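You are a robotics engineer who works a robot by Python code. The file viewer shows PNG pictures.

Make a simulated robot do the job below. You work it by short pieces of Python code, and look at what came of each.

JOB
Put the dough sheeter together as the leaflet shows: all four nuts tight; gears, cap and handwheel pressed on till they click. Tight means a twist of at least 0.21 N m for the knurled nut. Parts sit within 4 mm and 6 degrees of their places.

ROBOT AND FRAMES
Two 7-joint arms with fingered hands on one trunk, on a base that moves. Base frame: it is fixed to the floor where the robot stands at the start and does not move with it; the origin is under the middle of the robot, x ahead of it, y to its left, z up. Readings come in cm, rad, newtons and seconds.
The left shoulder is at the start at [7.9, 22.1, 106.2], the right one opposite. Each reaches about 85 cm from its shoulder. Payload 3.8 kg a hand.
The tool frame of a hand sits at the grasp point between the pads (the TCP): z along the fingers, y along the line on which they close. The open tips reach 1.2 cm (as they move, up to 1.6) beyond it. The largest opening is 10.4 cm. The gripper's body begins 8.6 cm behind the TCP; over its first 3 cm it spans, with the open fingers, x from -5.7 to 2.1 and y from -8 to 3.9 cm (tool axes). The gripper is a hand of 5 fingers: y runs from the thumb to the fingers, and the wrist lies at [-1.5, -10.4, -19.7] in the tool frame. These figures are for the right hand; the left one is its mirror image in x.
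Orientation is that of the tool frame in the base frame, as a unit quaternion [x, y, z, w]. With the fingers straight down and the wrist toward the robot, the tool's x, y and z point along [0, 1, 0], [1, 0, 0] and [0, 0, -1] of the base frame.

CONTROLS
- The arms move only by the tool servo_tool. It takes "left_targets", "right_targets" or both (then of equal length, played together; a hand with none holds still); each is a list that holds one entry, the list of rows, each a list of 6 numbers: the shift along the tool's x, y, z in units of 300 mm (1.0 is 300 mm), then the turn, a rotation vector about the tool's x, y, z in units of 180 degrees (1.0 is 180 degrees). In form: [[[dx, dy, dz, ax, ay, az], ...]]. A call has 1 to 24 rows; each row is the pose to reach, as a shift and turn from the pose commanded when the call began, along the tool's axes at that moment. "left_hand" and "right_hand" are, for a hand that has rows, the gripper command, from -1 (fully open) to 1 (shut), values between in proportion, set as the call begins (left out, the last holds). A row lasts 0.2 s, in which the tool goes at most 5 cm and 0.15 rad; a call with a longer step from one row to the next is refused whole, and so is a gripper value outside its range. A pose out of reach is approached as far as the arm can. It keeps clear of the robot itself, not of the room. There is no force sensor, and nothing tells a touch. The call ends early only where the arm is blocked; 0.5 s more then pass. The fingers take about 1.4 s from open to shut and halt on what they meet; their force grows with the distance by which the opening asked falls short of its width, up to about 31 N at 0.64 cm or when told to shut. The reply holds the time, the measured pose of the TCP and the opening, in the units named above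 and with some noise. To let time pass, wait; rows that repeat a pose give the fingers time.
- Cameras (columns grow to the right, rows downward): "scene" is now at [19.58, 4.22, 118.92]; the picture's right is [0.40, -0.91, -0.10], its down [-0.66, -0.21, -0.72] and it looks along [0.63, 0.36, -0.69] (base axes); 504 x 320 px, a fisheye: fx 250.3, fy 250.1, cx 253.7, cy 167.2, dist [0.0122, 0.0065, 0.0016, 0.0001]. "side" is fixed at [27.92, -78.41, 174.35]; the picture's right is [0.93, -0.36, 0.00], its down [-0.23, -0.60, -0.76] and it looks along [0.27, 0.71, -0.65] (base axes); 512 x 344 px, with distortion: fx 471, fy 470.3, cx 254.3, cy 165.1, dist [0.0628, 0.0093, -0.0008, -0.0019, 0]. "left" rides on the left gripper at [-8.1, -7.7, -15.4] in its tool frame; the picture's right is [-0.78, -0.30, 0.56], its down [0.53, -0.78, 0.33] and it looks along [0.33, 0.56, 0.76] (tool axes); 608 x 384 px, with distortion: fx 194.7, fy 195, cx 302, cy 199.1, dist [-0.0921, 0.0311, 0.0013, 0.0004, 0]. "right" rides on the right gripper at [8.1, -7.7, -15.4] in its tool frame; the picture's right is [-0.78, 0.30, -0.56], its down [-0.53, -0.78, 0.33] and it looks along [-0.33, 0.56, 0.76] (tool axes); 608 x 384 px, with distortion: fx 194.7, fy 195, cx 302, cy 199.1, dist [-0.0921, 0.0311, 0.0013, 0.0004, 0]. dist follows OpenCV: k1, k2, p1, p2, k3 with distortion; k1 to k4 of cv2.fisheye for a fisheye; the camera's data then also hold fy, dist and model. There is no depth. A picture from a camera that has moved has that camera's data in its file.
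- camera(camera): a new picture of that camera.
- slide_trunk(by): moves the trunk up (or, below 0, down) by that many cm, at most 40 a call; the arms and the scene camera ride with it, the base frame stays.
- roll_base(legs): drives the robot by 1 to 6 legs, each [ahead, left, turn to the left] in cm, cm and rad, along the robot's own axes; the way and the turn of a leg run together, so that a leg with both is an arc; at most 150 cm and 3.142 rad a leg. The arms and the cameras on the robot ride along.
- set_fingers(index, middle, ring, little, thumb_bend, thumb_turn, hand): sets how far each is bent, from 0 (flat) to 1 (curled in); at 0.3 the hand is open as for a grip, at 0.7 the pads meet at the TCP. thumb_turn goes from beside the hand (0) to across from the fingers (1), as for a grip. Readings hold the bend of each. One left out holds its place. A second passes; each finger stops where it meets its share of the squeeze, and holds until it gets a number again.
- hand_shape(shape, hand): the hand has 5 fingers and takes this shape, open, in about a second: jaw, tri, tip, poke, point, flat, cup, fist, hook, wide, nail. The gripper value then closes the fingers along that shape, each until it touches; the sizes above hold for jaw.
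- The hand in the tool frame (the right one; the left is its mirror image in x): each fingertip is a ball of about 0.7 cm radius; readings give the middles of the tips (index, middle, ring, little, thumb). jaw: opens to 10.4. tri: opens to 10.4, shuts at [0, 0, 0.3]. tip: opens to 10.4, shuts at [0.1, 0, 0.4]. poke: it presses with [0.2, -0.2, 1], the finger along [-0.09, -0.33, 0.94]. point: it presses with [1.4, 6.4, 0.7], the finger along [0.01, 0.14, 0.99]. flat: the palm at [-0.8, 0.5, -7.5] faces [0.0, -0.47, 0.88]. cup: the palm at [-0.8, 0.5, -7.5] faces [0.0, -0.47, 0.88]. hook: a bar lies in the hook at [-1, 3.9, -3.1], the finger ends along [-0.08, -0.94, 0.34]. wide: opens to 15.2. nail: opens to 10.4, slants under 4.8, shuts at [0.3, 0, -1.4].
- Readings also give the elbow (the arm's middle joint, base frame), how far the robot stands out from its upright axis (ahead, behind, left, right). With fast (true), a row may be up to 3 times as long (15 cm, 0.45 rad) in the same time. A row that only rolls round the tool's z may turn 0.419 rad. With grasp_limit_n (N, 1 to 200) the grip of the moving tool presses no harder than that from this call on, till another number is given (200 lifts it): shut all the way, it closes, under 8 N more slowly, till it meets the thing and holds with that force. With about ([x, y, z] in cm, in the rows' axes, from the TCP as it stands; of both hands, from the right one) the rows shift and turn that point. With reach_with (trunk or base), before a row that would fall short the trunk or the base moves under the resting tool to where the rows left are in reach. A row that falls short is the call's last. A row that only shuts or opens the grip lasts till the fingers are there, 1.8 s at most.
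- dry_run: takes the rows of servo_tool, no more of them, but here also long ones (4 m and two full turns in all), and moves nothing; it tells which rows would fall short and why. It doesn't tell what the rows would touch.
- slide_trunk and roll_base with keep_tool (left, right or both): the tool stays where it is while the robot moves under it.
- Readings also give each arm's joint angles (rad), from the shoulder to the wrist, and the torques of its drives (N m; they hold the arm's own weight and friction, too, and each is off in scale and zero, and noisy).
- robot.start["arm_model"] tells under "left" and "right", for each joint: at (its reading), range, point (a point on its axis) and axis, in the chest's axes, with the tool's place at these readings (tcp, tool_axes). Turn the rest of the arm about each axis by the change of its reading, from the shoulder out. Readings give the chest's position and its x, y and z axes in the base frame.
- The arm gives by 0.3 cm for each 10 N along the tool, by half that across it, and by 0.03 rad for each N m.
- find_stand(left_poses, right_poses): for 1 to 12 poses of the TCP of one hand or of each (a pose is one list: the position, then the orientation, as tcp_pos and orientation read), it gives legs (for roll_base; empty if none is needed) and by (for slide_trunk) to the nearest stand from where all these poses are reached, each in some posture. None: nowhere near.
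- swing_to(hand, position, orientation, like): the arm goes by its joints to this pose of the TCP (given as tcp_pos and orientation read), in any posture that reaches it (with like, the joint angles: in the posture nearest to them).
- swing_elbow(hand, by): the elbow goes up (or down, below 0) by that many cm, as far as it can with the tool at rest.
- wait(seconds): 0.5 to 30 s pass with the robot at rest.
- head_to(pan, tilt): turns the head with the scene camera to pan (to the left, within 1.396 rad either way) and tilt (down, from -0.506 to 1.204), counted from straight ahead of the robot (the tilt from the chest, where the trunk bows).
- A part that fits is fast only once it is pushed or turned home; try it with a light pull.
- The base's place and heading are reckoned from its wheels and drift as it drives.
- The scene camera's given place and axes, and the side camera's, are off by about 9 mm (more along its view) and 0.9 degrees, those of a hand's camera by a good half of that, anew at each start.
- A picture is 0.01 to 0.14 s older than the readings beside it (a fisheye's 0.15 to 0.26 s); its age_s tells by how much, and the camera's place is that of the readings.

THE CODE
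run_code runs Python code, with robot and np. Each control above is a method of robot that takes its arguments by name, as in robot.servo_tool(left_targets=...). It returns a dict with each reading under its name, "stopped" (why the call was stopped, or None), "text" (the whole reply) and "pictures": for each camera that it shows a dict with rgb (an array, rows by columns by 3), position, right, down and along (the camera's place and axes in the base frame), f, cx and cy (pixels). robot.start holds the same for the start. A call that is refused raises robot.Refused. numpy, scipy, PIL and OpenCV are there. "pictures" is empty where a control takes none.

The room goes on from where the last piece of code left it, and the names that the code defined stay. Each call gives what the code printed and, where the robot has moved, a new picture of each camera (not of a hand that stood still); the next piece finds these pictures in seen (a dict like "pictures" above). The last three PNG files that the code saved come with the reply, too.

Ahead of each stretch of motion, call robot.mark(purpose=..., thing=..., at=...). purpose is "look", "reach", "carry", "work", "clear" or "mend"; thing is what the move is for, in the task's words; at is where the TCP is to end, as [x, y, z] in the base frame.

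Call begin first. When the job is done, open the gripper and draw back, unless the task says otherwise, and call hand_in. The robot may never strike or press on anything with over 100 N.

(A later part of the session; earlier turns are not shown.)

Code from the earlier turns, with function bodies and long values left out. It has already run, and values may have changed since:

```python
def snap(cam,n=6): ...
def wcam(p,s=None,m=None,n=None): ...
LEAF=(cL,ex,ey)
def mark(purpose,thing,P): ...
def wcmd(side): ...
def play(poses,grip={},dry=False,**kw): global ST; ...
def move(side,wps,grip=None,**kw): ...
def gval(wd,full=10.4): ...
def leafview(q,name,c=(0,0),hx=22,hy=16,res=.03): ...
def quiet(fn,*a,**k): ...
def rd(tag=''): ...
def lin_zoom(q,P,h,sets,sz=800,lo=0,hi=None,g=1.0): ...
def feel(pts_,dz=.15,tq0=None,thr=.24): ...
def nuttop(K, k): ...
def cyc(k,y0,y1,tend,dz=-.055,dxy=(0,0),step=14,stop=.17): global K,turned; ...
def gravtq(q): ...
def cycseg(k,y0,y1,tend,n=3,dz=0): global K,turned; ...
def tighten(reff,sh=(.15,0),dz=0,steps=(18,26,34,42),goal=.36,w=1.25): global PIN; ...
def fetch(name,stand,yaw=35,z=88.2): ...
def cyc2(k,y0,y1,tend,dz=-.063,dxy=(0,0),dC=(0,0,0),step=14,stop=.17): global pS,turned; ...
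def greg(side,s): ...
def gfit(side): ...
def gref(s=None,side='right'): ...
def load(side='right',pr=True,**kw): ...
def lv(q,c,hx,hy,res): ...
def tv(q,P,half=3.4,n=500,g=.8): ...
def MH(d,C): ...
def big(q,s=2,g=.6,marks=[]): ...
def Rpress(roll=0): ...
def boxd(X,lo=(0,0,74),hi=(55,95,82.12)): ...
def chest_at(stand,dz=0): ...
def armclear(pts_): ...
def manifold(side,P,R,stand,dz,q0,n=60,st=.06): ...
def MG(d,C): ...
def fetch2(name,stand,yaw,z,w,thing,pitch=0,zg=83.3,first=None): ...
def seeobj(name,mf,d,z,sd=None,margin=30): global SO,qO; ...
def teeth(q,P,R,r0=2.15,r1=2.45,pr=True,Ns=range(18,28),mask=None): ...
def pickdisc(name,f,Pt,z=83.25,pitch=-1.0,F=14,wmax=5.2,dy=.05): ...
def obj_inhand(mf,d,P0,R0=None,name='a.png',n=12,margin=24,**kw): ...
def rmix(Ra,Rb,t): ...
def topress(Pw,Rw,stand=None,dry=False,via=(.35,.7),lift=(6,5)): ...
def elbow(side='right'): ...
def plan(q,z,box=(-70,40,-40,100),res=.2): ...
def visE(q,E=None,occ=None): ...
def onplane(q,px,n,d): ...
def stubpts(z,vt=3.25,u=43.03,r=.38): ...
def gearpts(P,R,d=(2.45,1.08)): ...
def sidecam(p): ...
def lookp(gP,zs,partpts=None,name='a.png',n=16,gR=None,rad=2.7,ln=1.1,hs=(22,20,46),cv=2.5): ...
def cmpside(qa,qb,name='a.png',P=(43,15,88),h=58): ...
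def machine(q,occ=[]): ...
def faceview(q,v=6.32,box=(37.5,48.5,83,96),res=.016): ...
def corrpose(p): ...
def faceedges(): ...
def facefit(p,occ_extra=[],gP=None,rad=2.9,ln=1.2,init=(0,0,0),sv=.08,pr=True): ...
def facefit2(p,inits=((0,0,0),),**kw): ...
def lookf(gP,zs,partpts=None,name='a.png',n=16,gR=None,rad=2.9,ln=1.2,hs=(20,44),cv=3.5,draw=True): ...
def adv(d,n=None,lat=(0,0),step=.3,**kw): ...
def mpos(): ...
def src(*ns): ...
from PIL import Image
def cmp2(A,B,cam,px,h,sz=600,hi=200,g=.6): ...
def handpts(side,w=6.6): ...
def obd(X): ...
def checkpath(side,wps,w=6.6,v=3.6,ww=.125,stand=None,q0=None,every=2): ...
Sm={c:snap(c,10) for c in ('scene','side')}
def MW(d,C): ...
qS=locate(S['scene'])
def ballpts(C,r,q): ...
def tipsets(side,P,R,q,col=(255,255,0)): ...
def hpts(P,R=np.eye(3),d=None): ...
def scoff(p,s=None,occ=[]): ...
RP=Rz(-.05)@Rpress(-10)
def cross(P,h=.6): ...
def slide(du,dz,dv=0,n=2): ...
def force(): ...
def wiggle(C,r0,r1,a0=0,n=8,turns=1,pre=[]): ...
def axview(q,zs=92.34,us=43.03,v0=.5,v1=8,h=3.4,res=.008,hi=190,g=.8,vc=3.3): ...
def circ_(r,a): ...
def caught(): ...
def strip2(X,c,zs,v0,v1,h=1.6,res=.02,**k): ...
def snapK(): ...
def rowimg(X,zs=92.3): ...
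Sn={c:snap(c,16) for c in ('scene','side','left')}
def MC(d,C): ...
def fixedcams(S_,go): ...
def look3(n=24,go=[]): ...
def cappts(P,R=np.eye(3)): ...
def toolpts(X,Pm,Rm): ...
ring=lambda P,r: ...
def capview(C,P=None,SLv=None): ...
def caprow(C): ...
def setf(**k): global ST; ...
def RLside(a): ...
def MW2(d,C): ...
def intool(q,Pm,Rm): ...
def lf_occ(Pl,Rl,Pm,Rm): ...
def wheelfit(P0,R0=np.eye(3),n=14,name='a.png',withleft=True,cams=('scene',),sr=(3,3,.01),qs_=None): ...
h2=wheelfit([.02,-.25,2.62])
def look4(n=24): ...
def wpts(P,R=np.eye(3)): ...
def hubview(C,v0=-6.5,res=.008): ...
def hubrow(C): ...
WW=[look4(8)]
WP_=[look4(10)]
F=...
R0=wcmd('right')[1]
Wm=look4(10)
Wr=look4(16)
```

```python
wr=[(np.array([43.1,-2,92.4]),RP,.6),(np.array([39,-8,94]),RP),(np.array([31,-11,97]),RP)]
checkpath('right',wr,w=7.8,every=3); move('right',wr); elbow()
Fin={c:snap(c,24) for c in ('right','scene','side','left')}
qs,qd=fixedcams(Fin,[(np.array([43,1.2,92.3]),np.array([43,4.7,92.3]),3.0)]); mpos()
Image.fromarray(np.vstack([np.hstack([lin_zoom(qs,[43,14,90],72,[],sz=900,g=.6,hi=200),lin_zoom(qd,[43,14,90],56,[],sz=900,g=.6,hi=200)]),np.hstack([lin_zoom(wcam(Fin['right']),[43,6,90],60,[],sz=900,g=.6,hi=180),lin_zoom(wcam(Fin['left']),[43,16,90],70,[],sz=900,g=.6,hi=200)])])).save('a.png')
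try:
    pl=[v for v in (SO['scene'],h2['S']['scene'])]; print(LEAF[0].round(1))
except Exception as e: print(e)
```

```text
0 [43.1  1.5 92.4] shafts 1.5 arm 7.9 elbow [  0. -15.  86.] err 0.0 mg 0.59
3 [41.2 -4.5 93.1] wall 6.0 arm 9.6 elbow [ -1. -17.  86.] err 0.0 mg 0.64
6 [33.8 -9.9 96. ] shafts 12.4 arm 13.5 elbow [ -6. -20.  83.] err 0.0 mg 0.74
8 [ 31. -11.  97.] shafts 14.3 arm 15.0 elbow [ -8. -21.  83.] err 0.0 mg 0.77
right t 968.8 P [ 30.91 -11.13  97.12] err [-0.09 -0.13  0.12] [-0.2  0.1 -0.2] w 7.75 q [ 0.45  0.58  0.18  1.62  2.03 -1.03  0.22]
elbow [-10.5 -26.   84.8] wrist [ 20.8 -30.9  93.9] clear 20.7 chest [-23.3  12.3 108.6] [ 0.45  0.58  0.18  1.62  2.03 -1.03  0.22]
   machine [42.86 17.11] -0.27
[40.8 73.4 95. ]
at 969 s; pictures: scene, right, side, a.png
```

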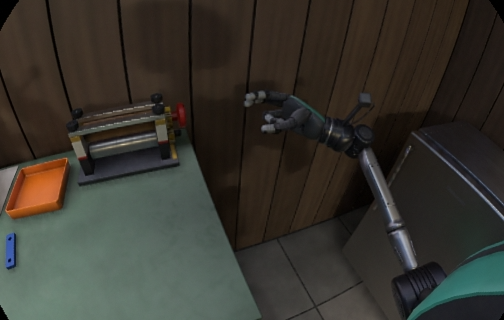

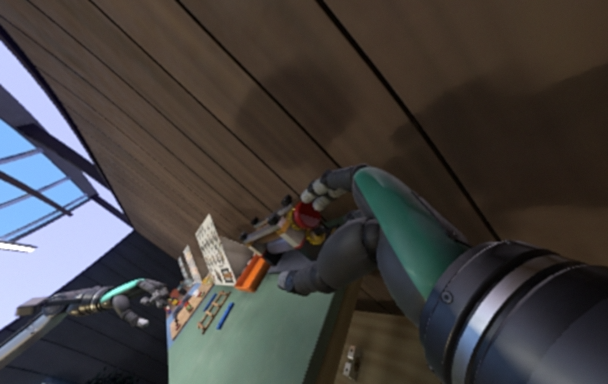

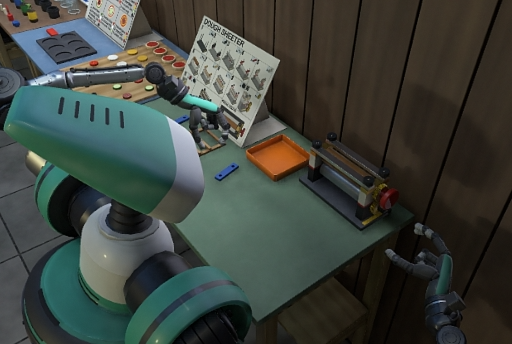

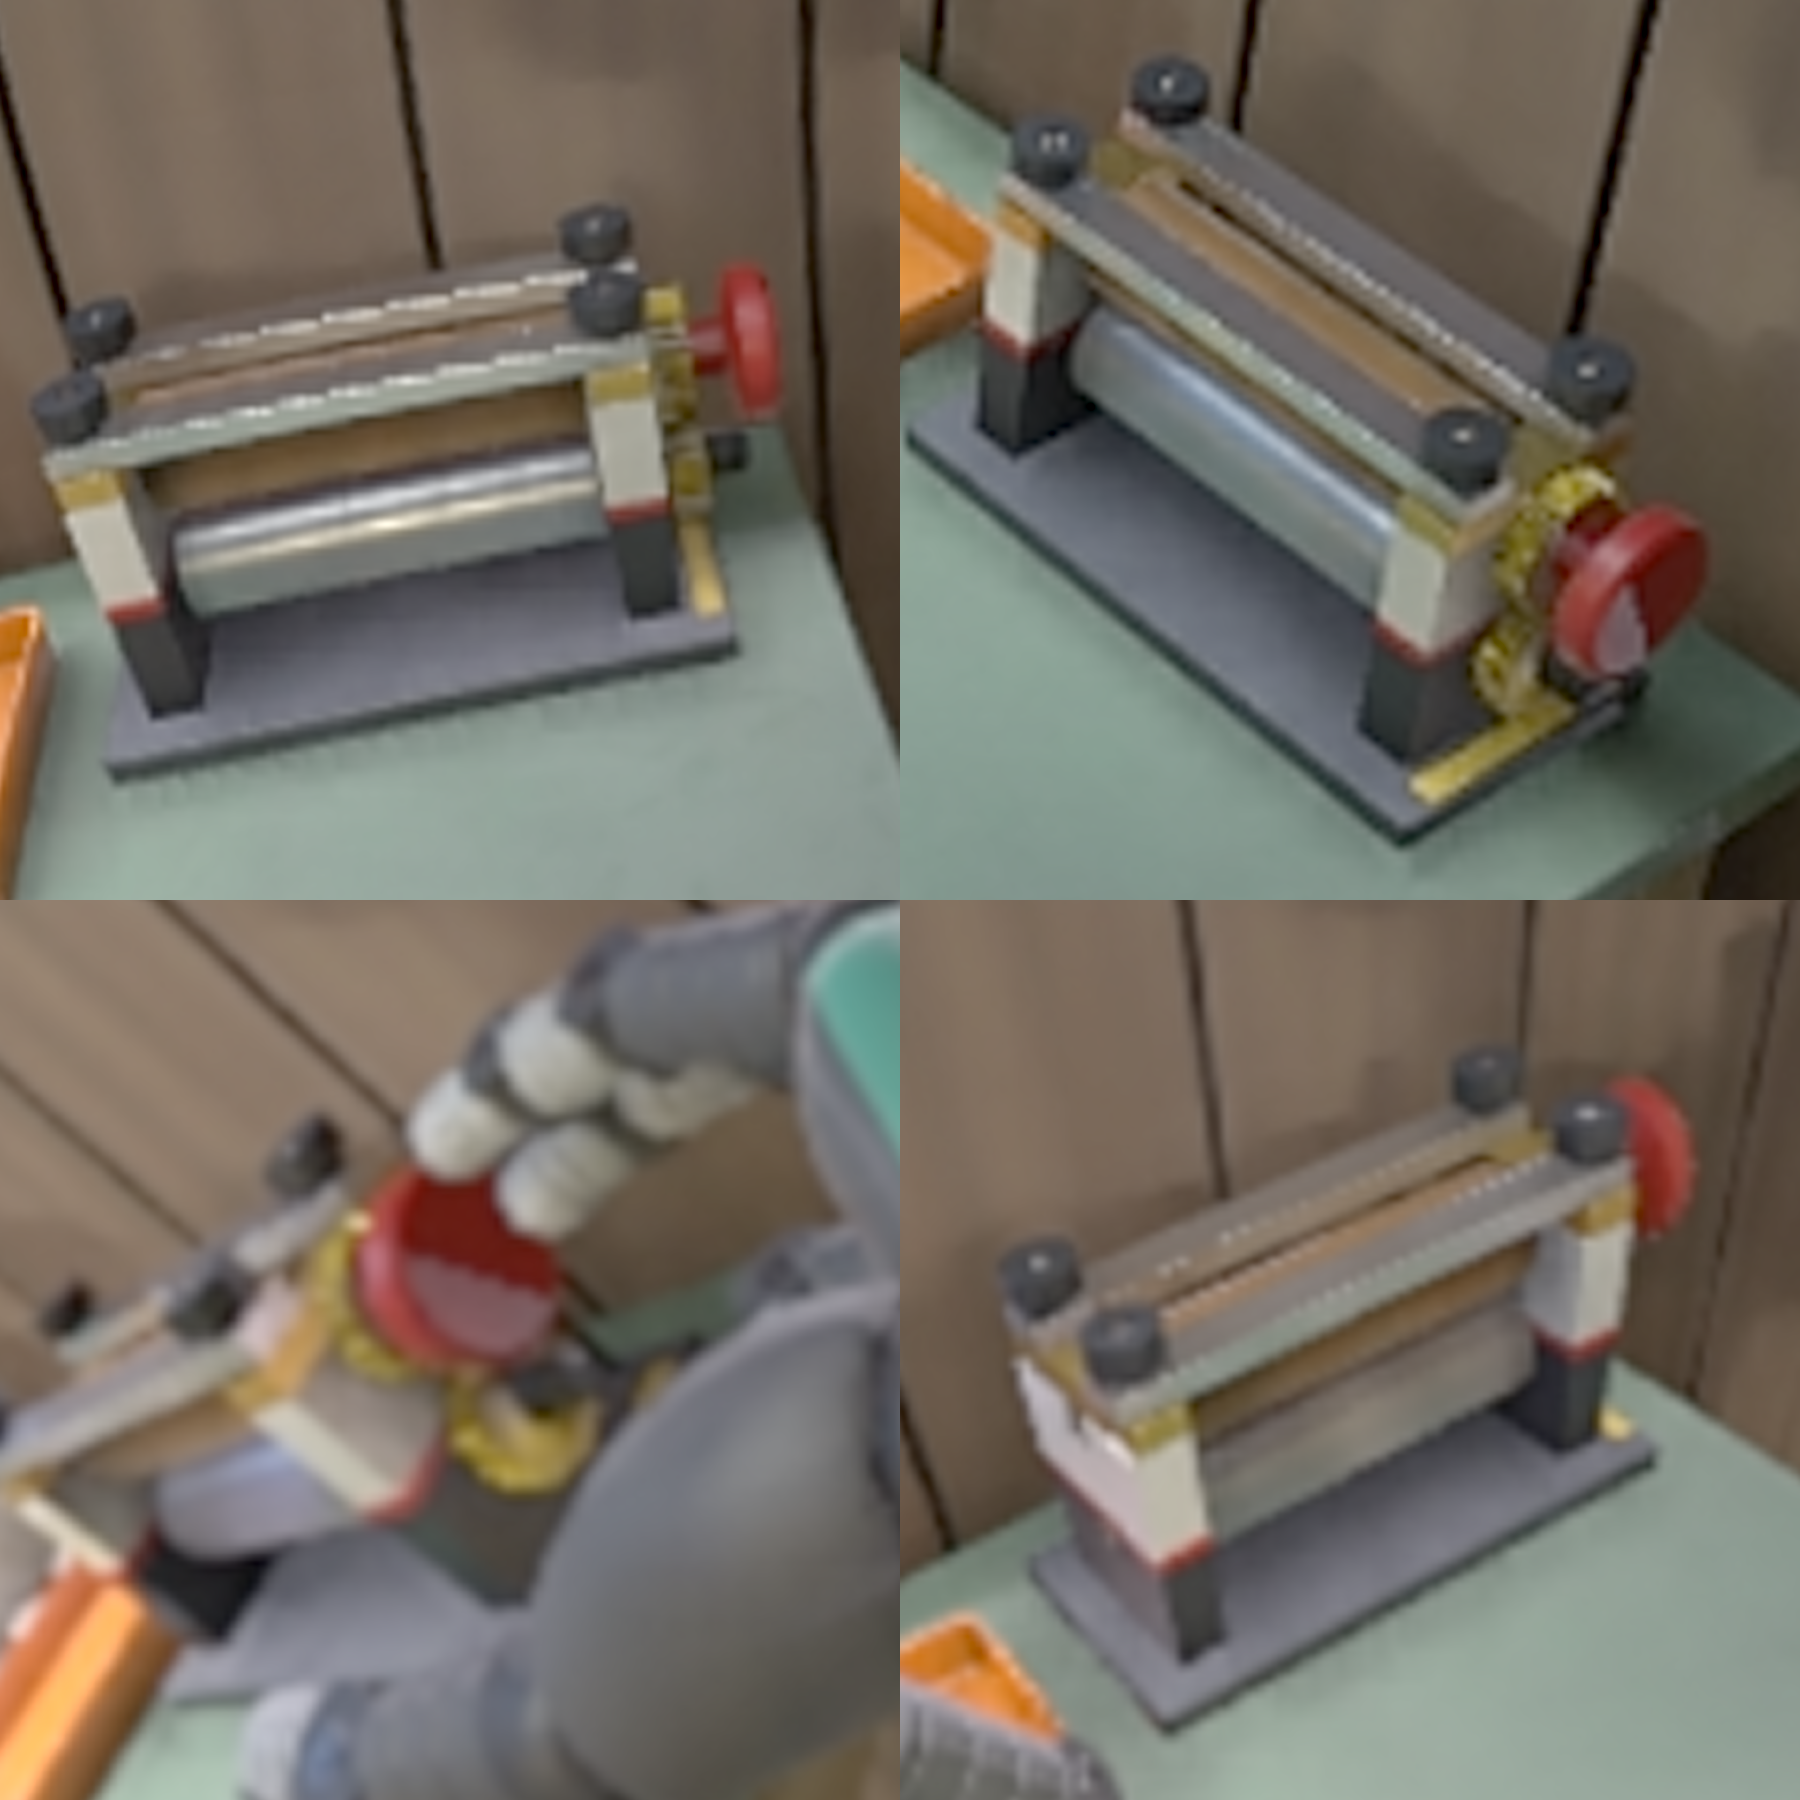

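```python
leafview(qS,'a.png',res=.024)
Image.fromarray(np.hstack([axview(q_,zs=90,v0=1,v1=8,vc=4.5,h=5.8,res=.012,g=.6)[0] for q_ in (qs,qd)])).save('b.png')
Image.fromarray(np.vstack([cmp2({'S':Sm},{'S':Fin},'side',(228,90),70),cmp2({'S':Sn},{'S':Fin},'side',(250,160),70)])).save('c.png')
```

```text
at 969 s; pictures: a.png, b.png, c.png
```

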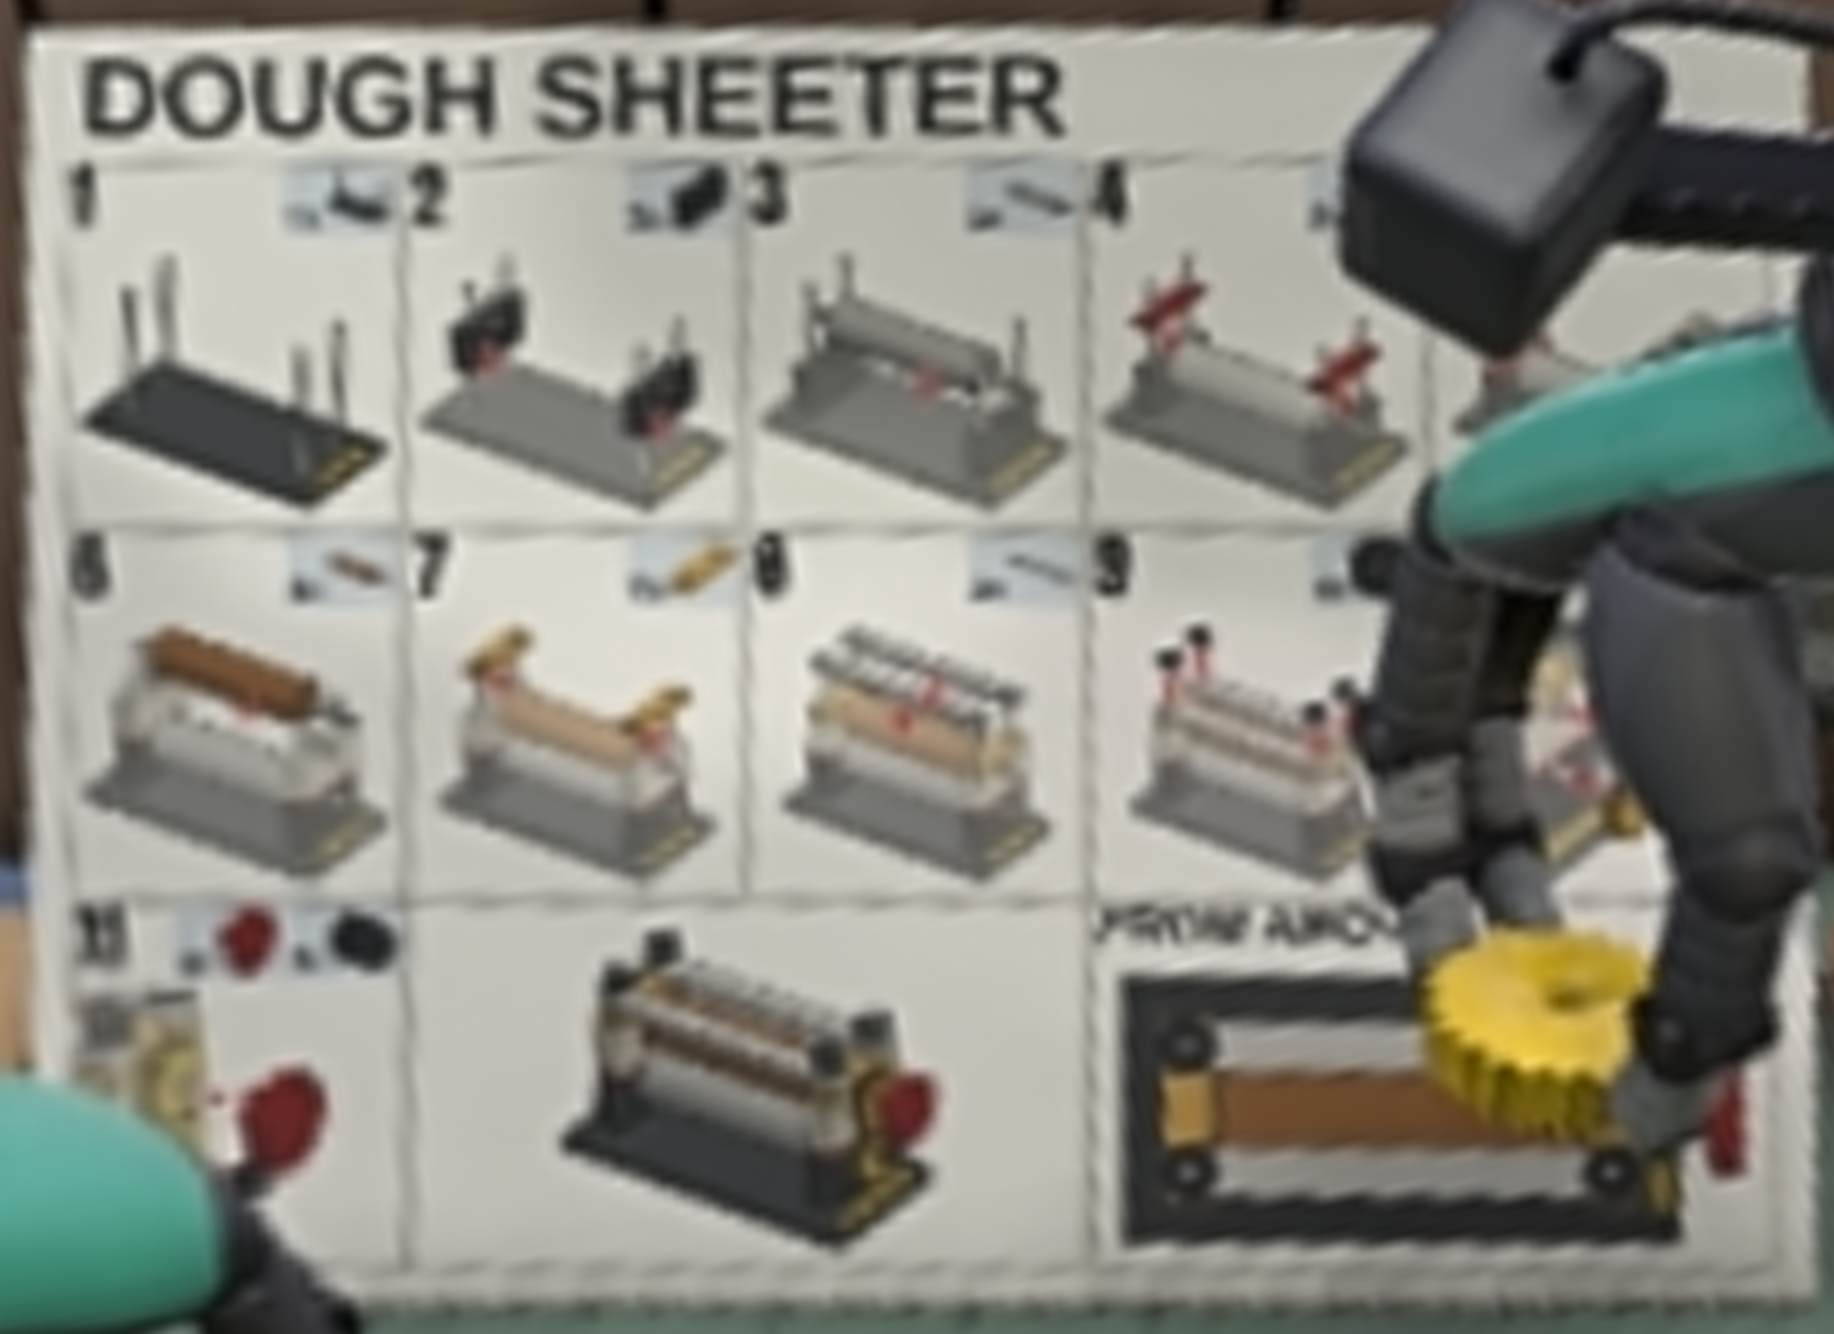

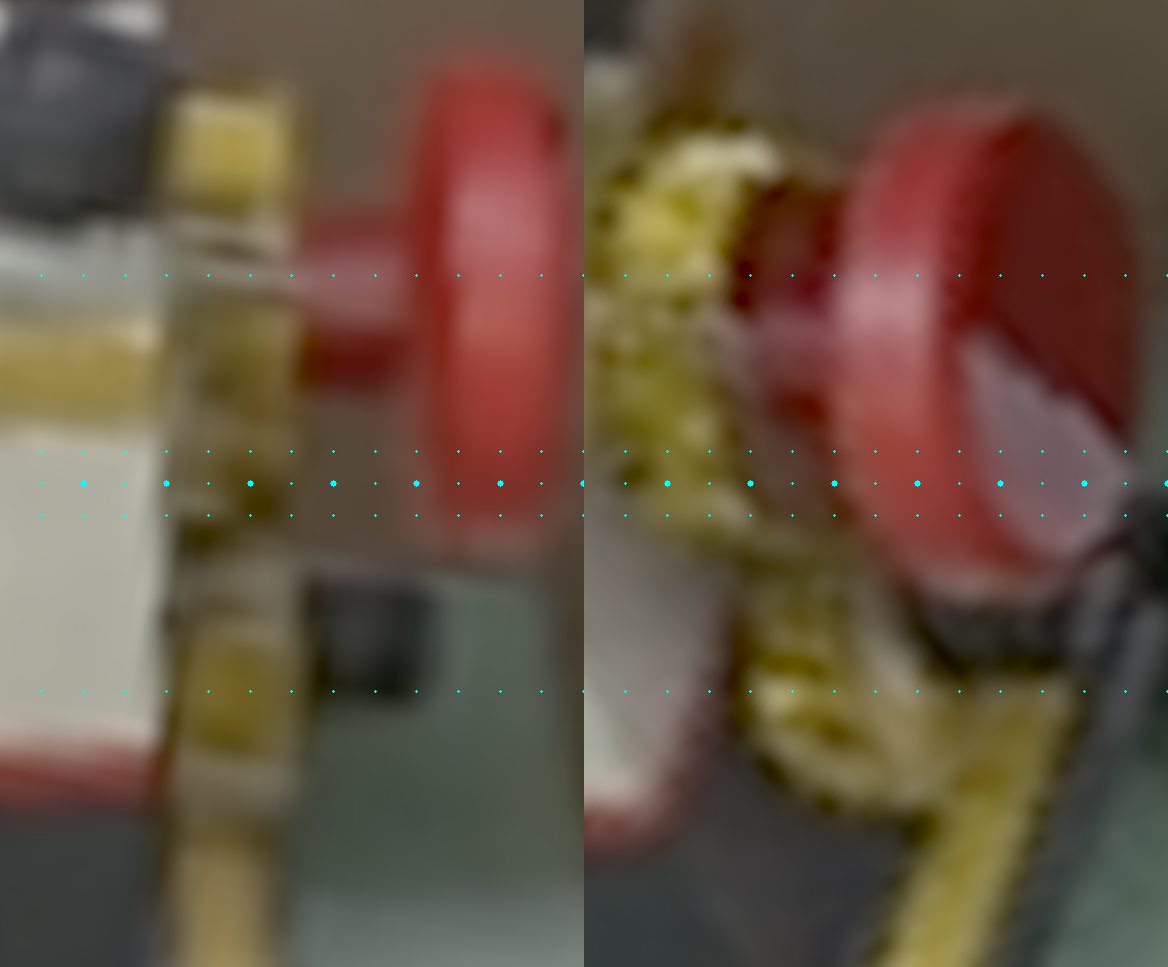

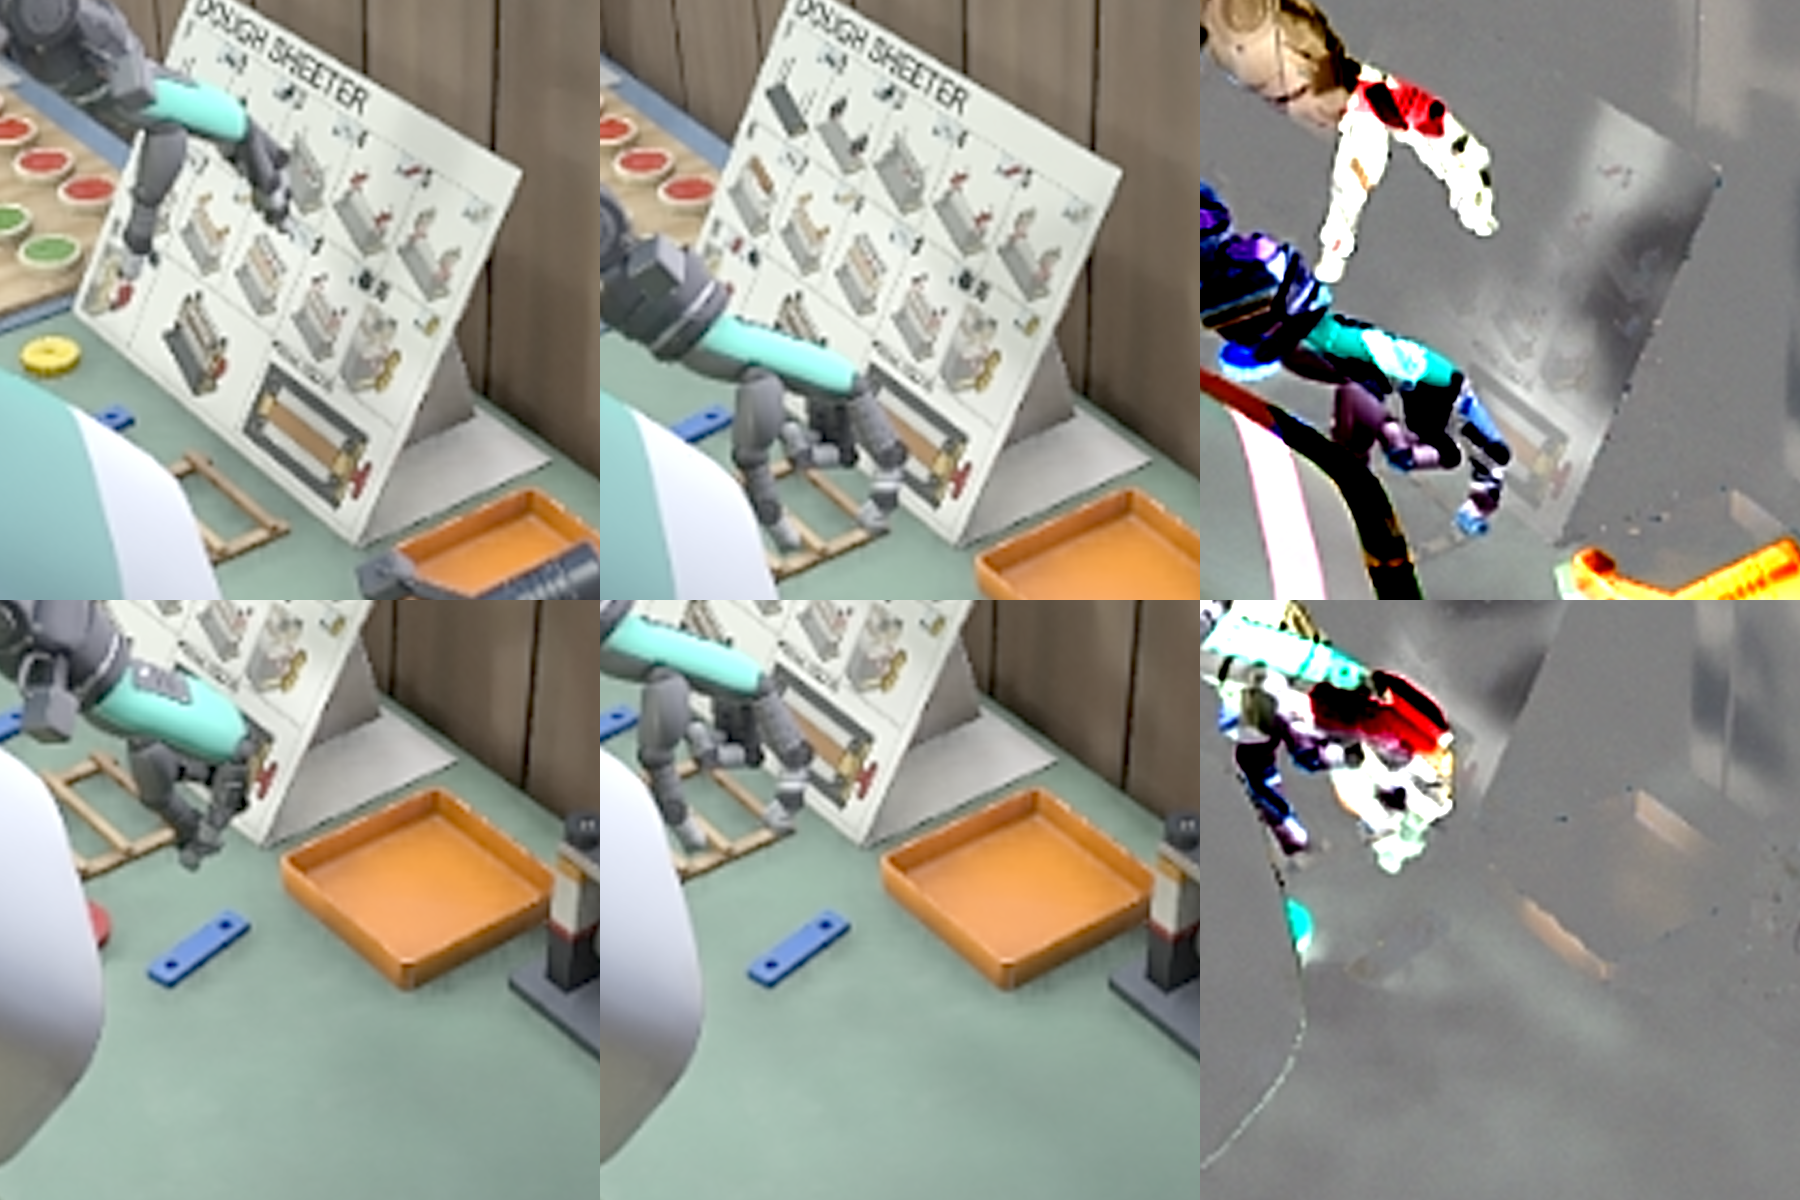

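Request:
hand_in()

```text
Handed in.
```

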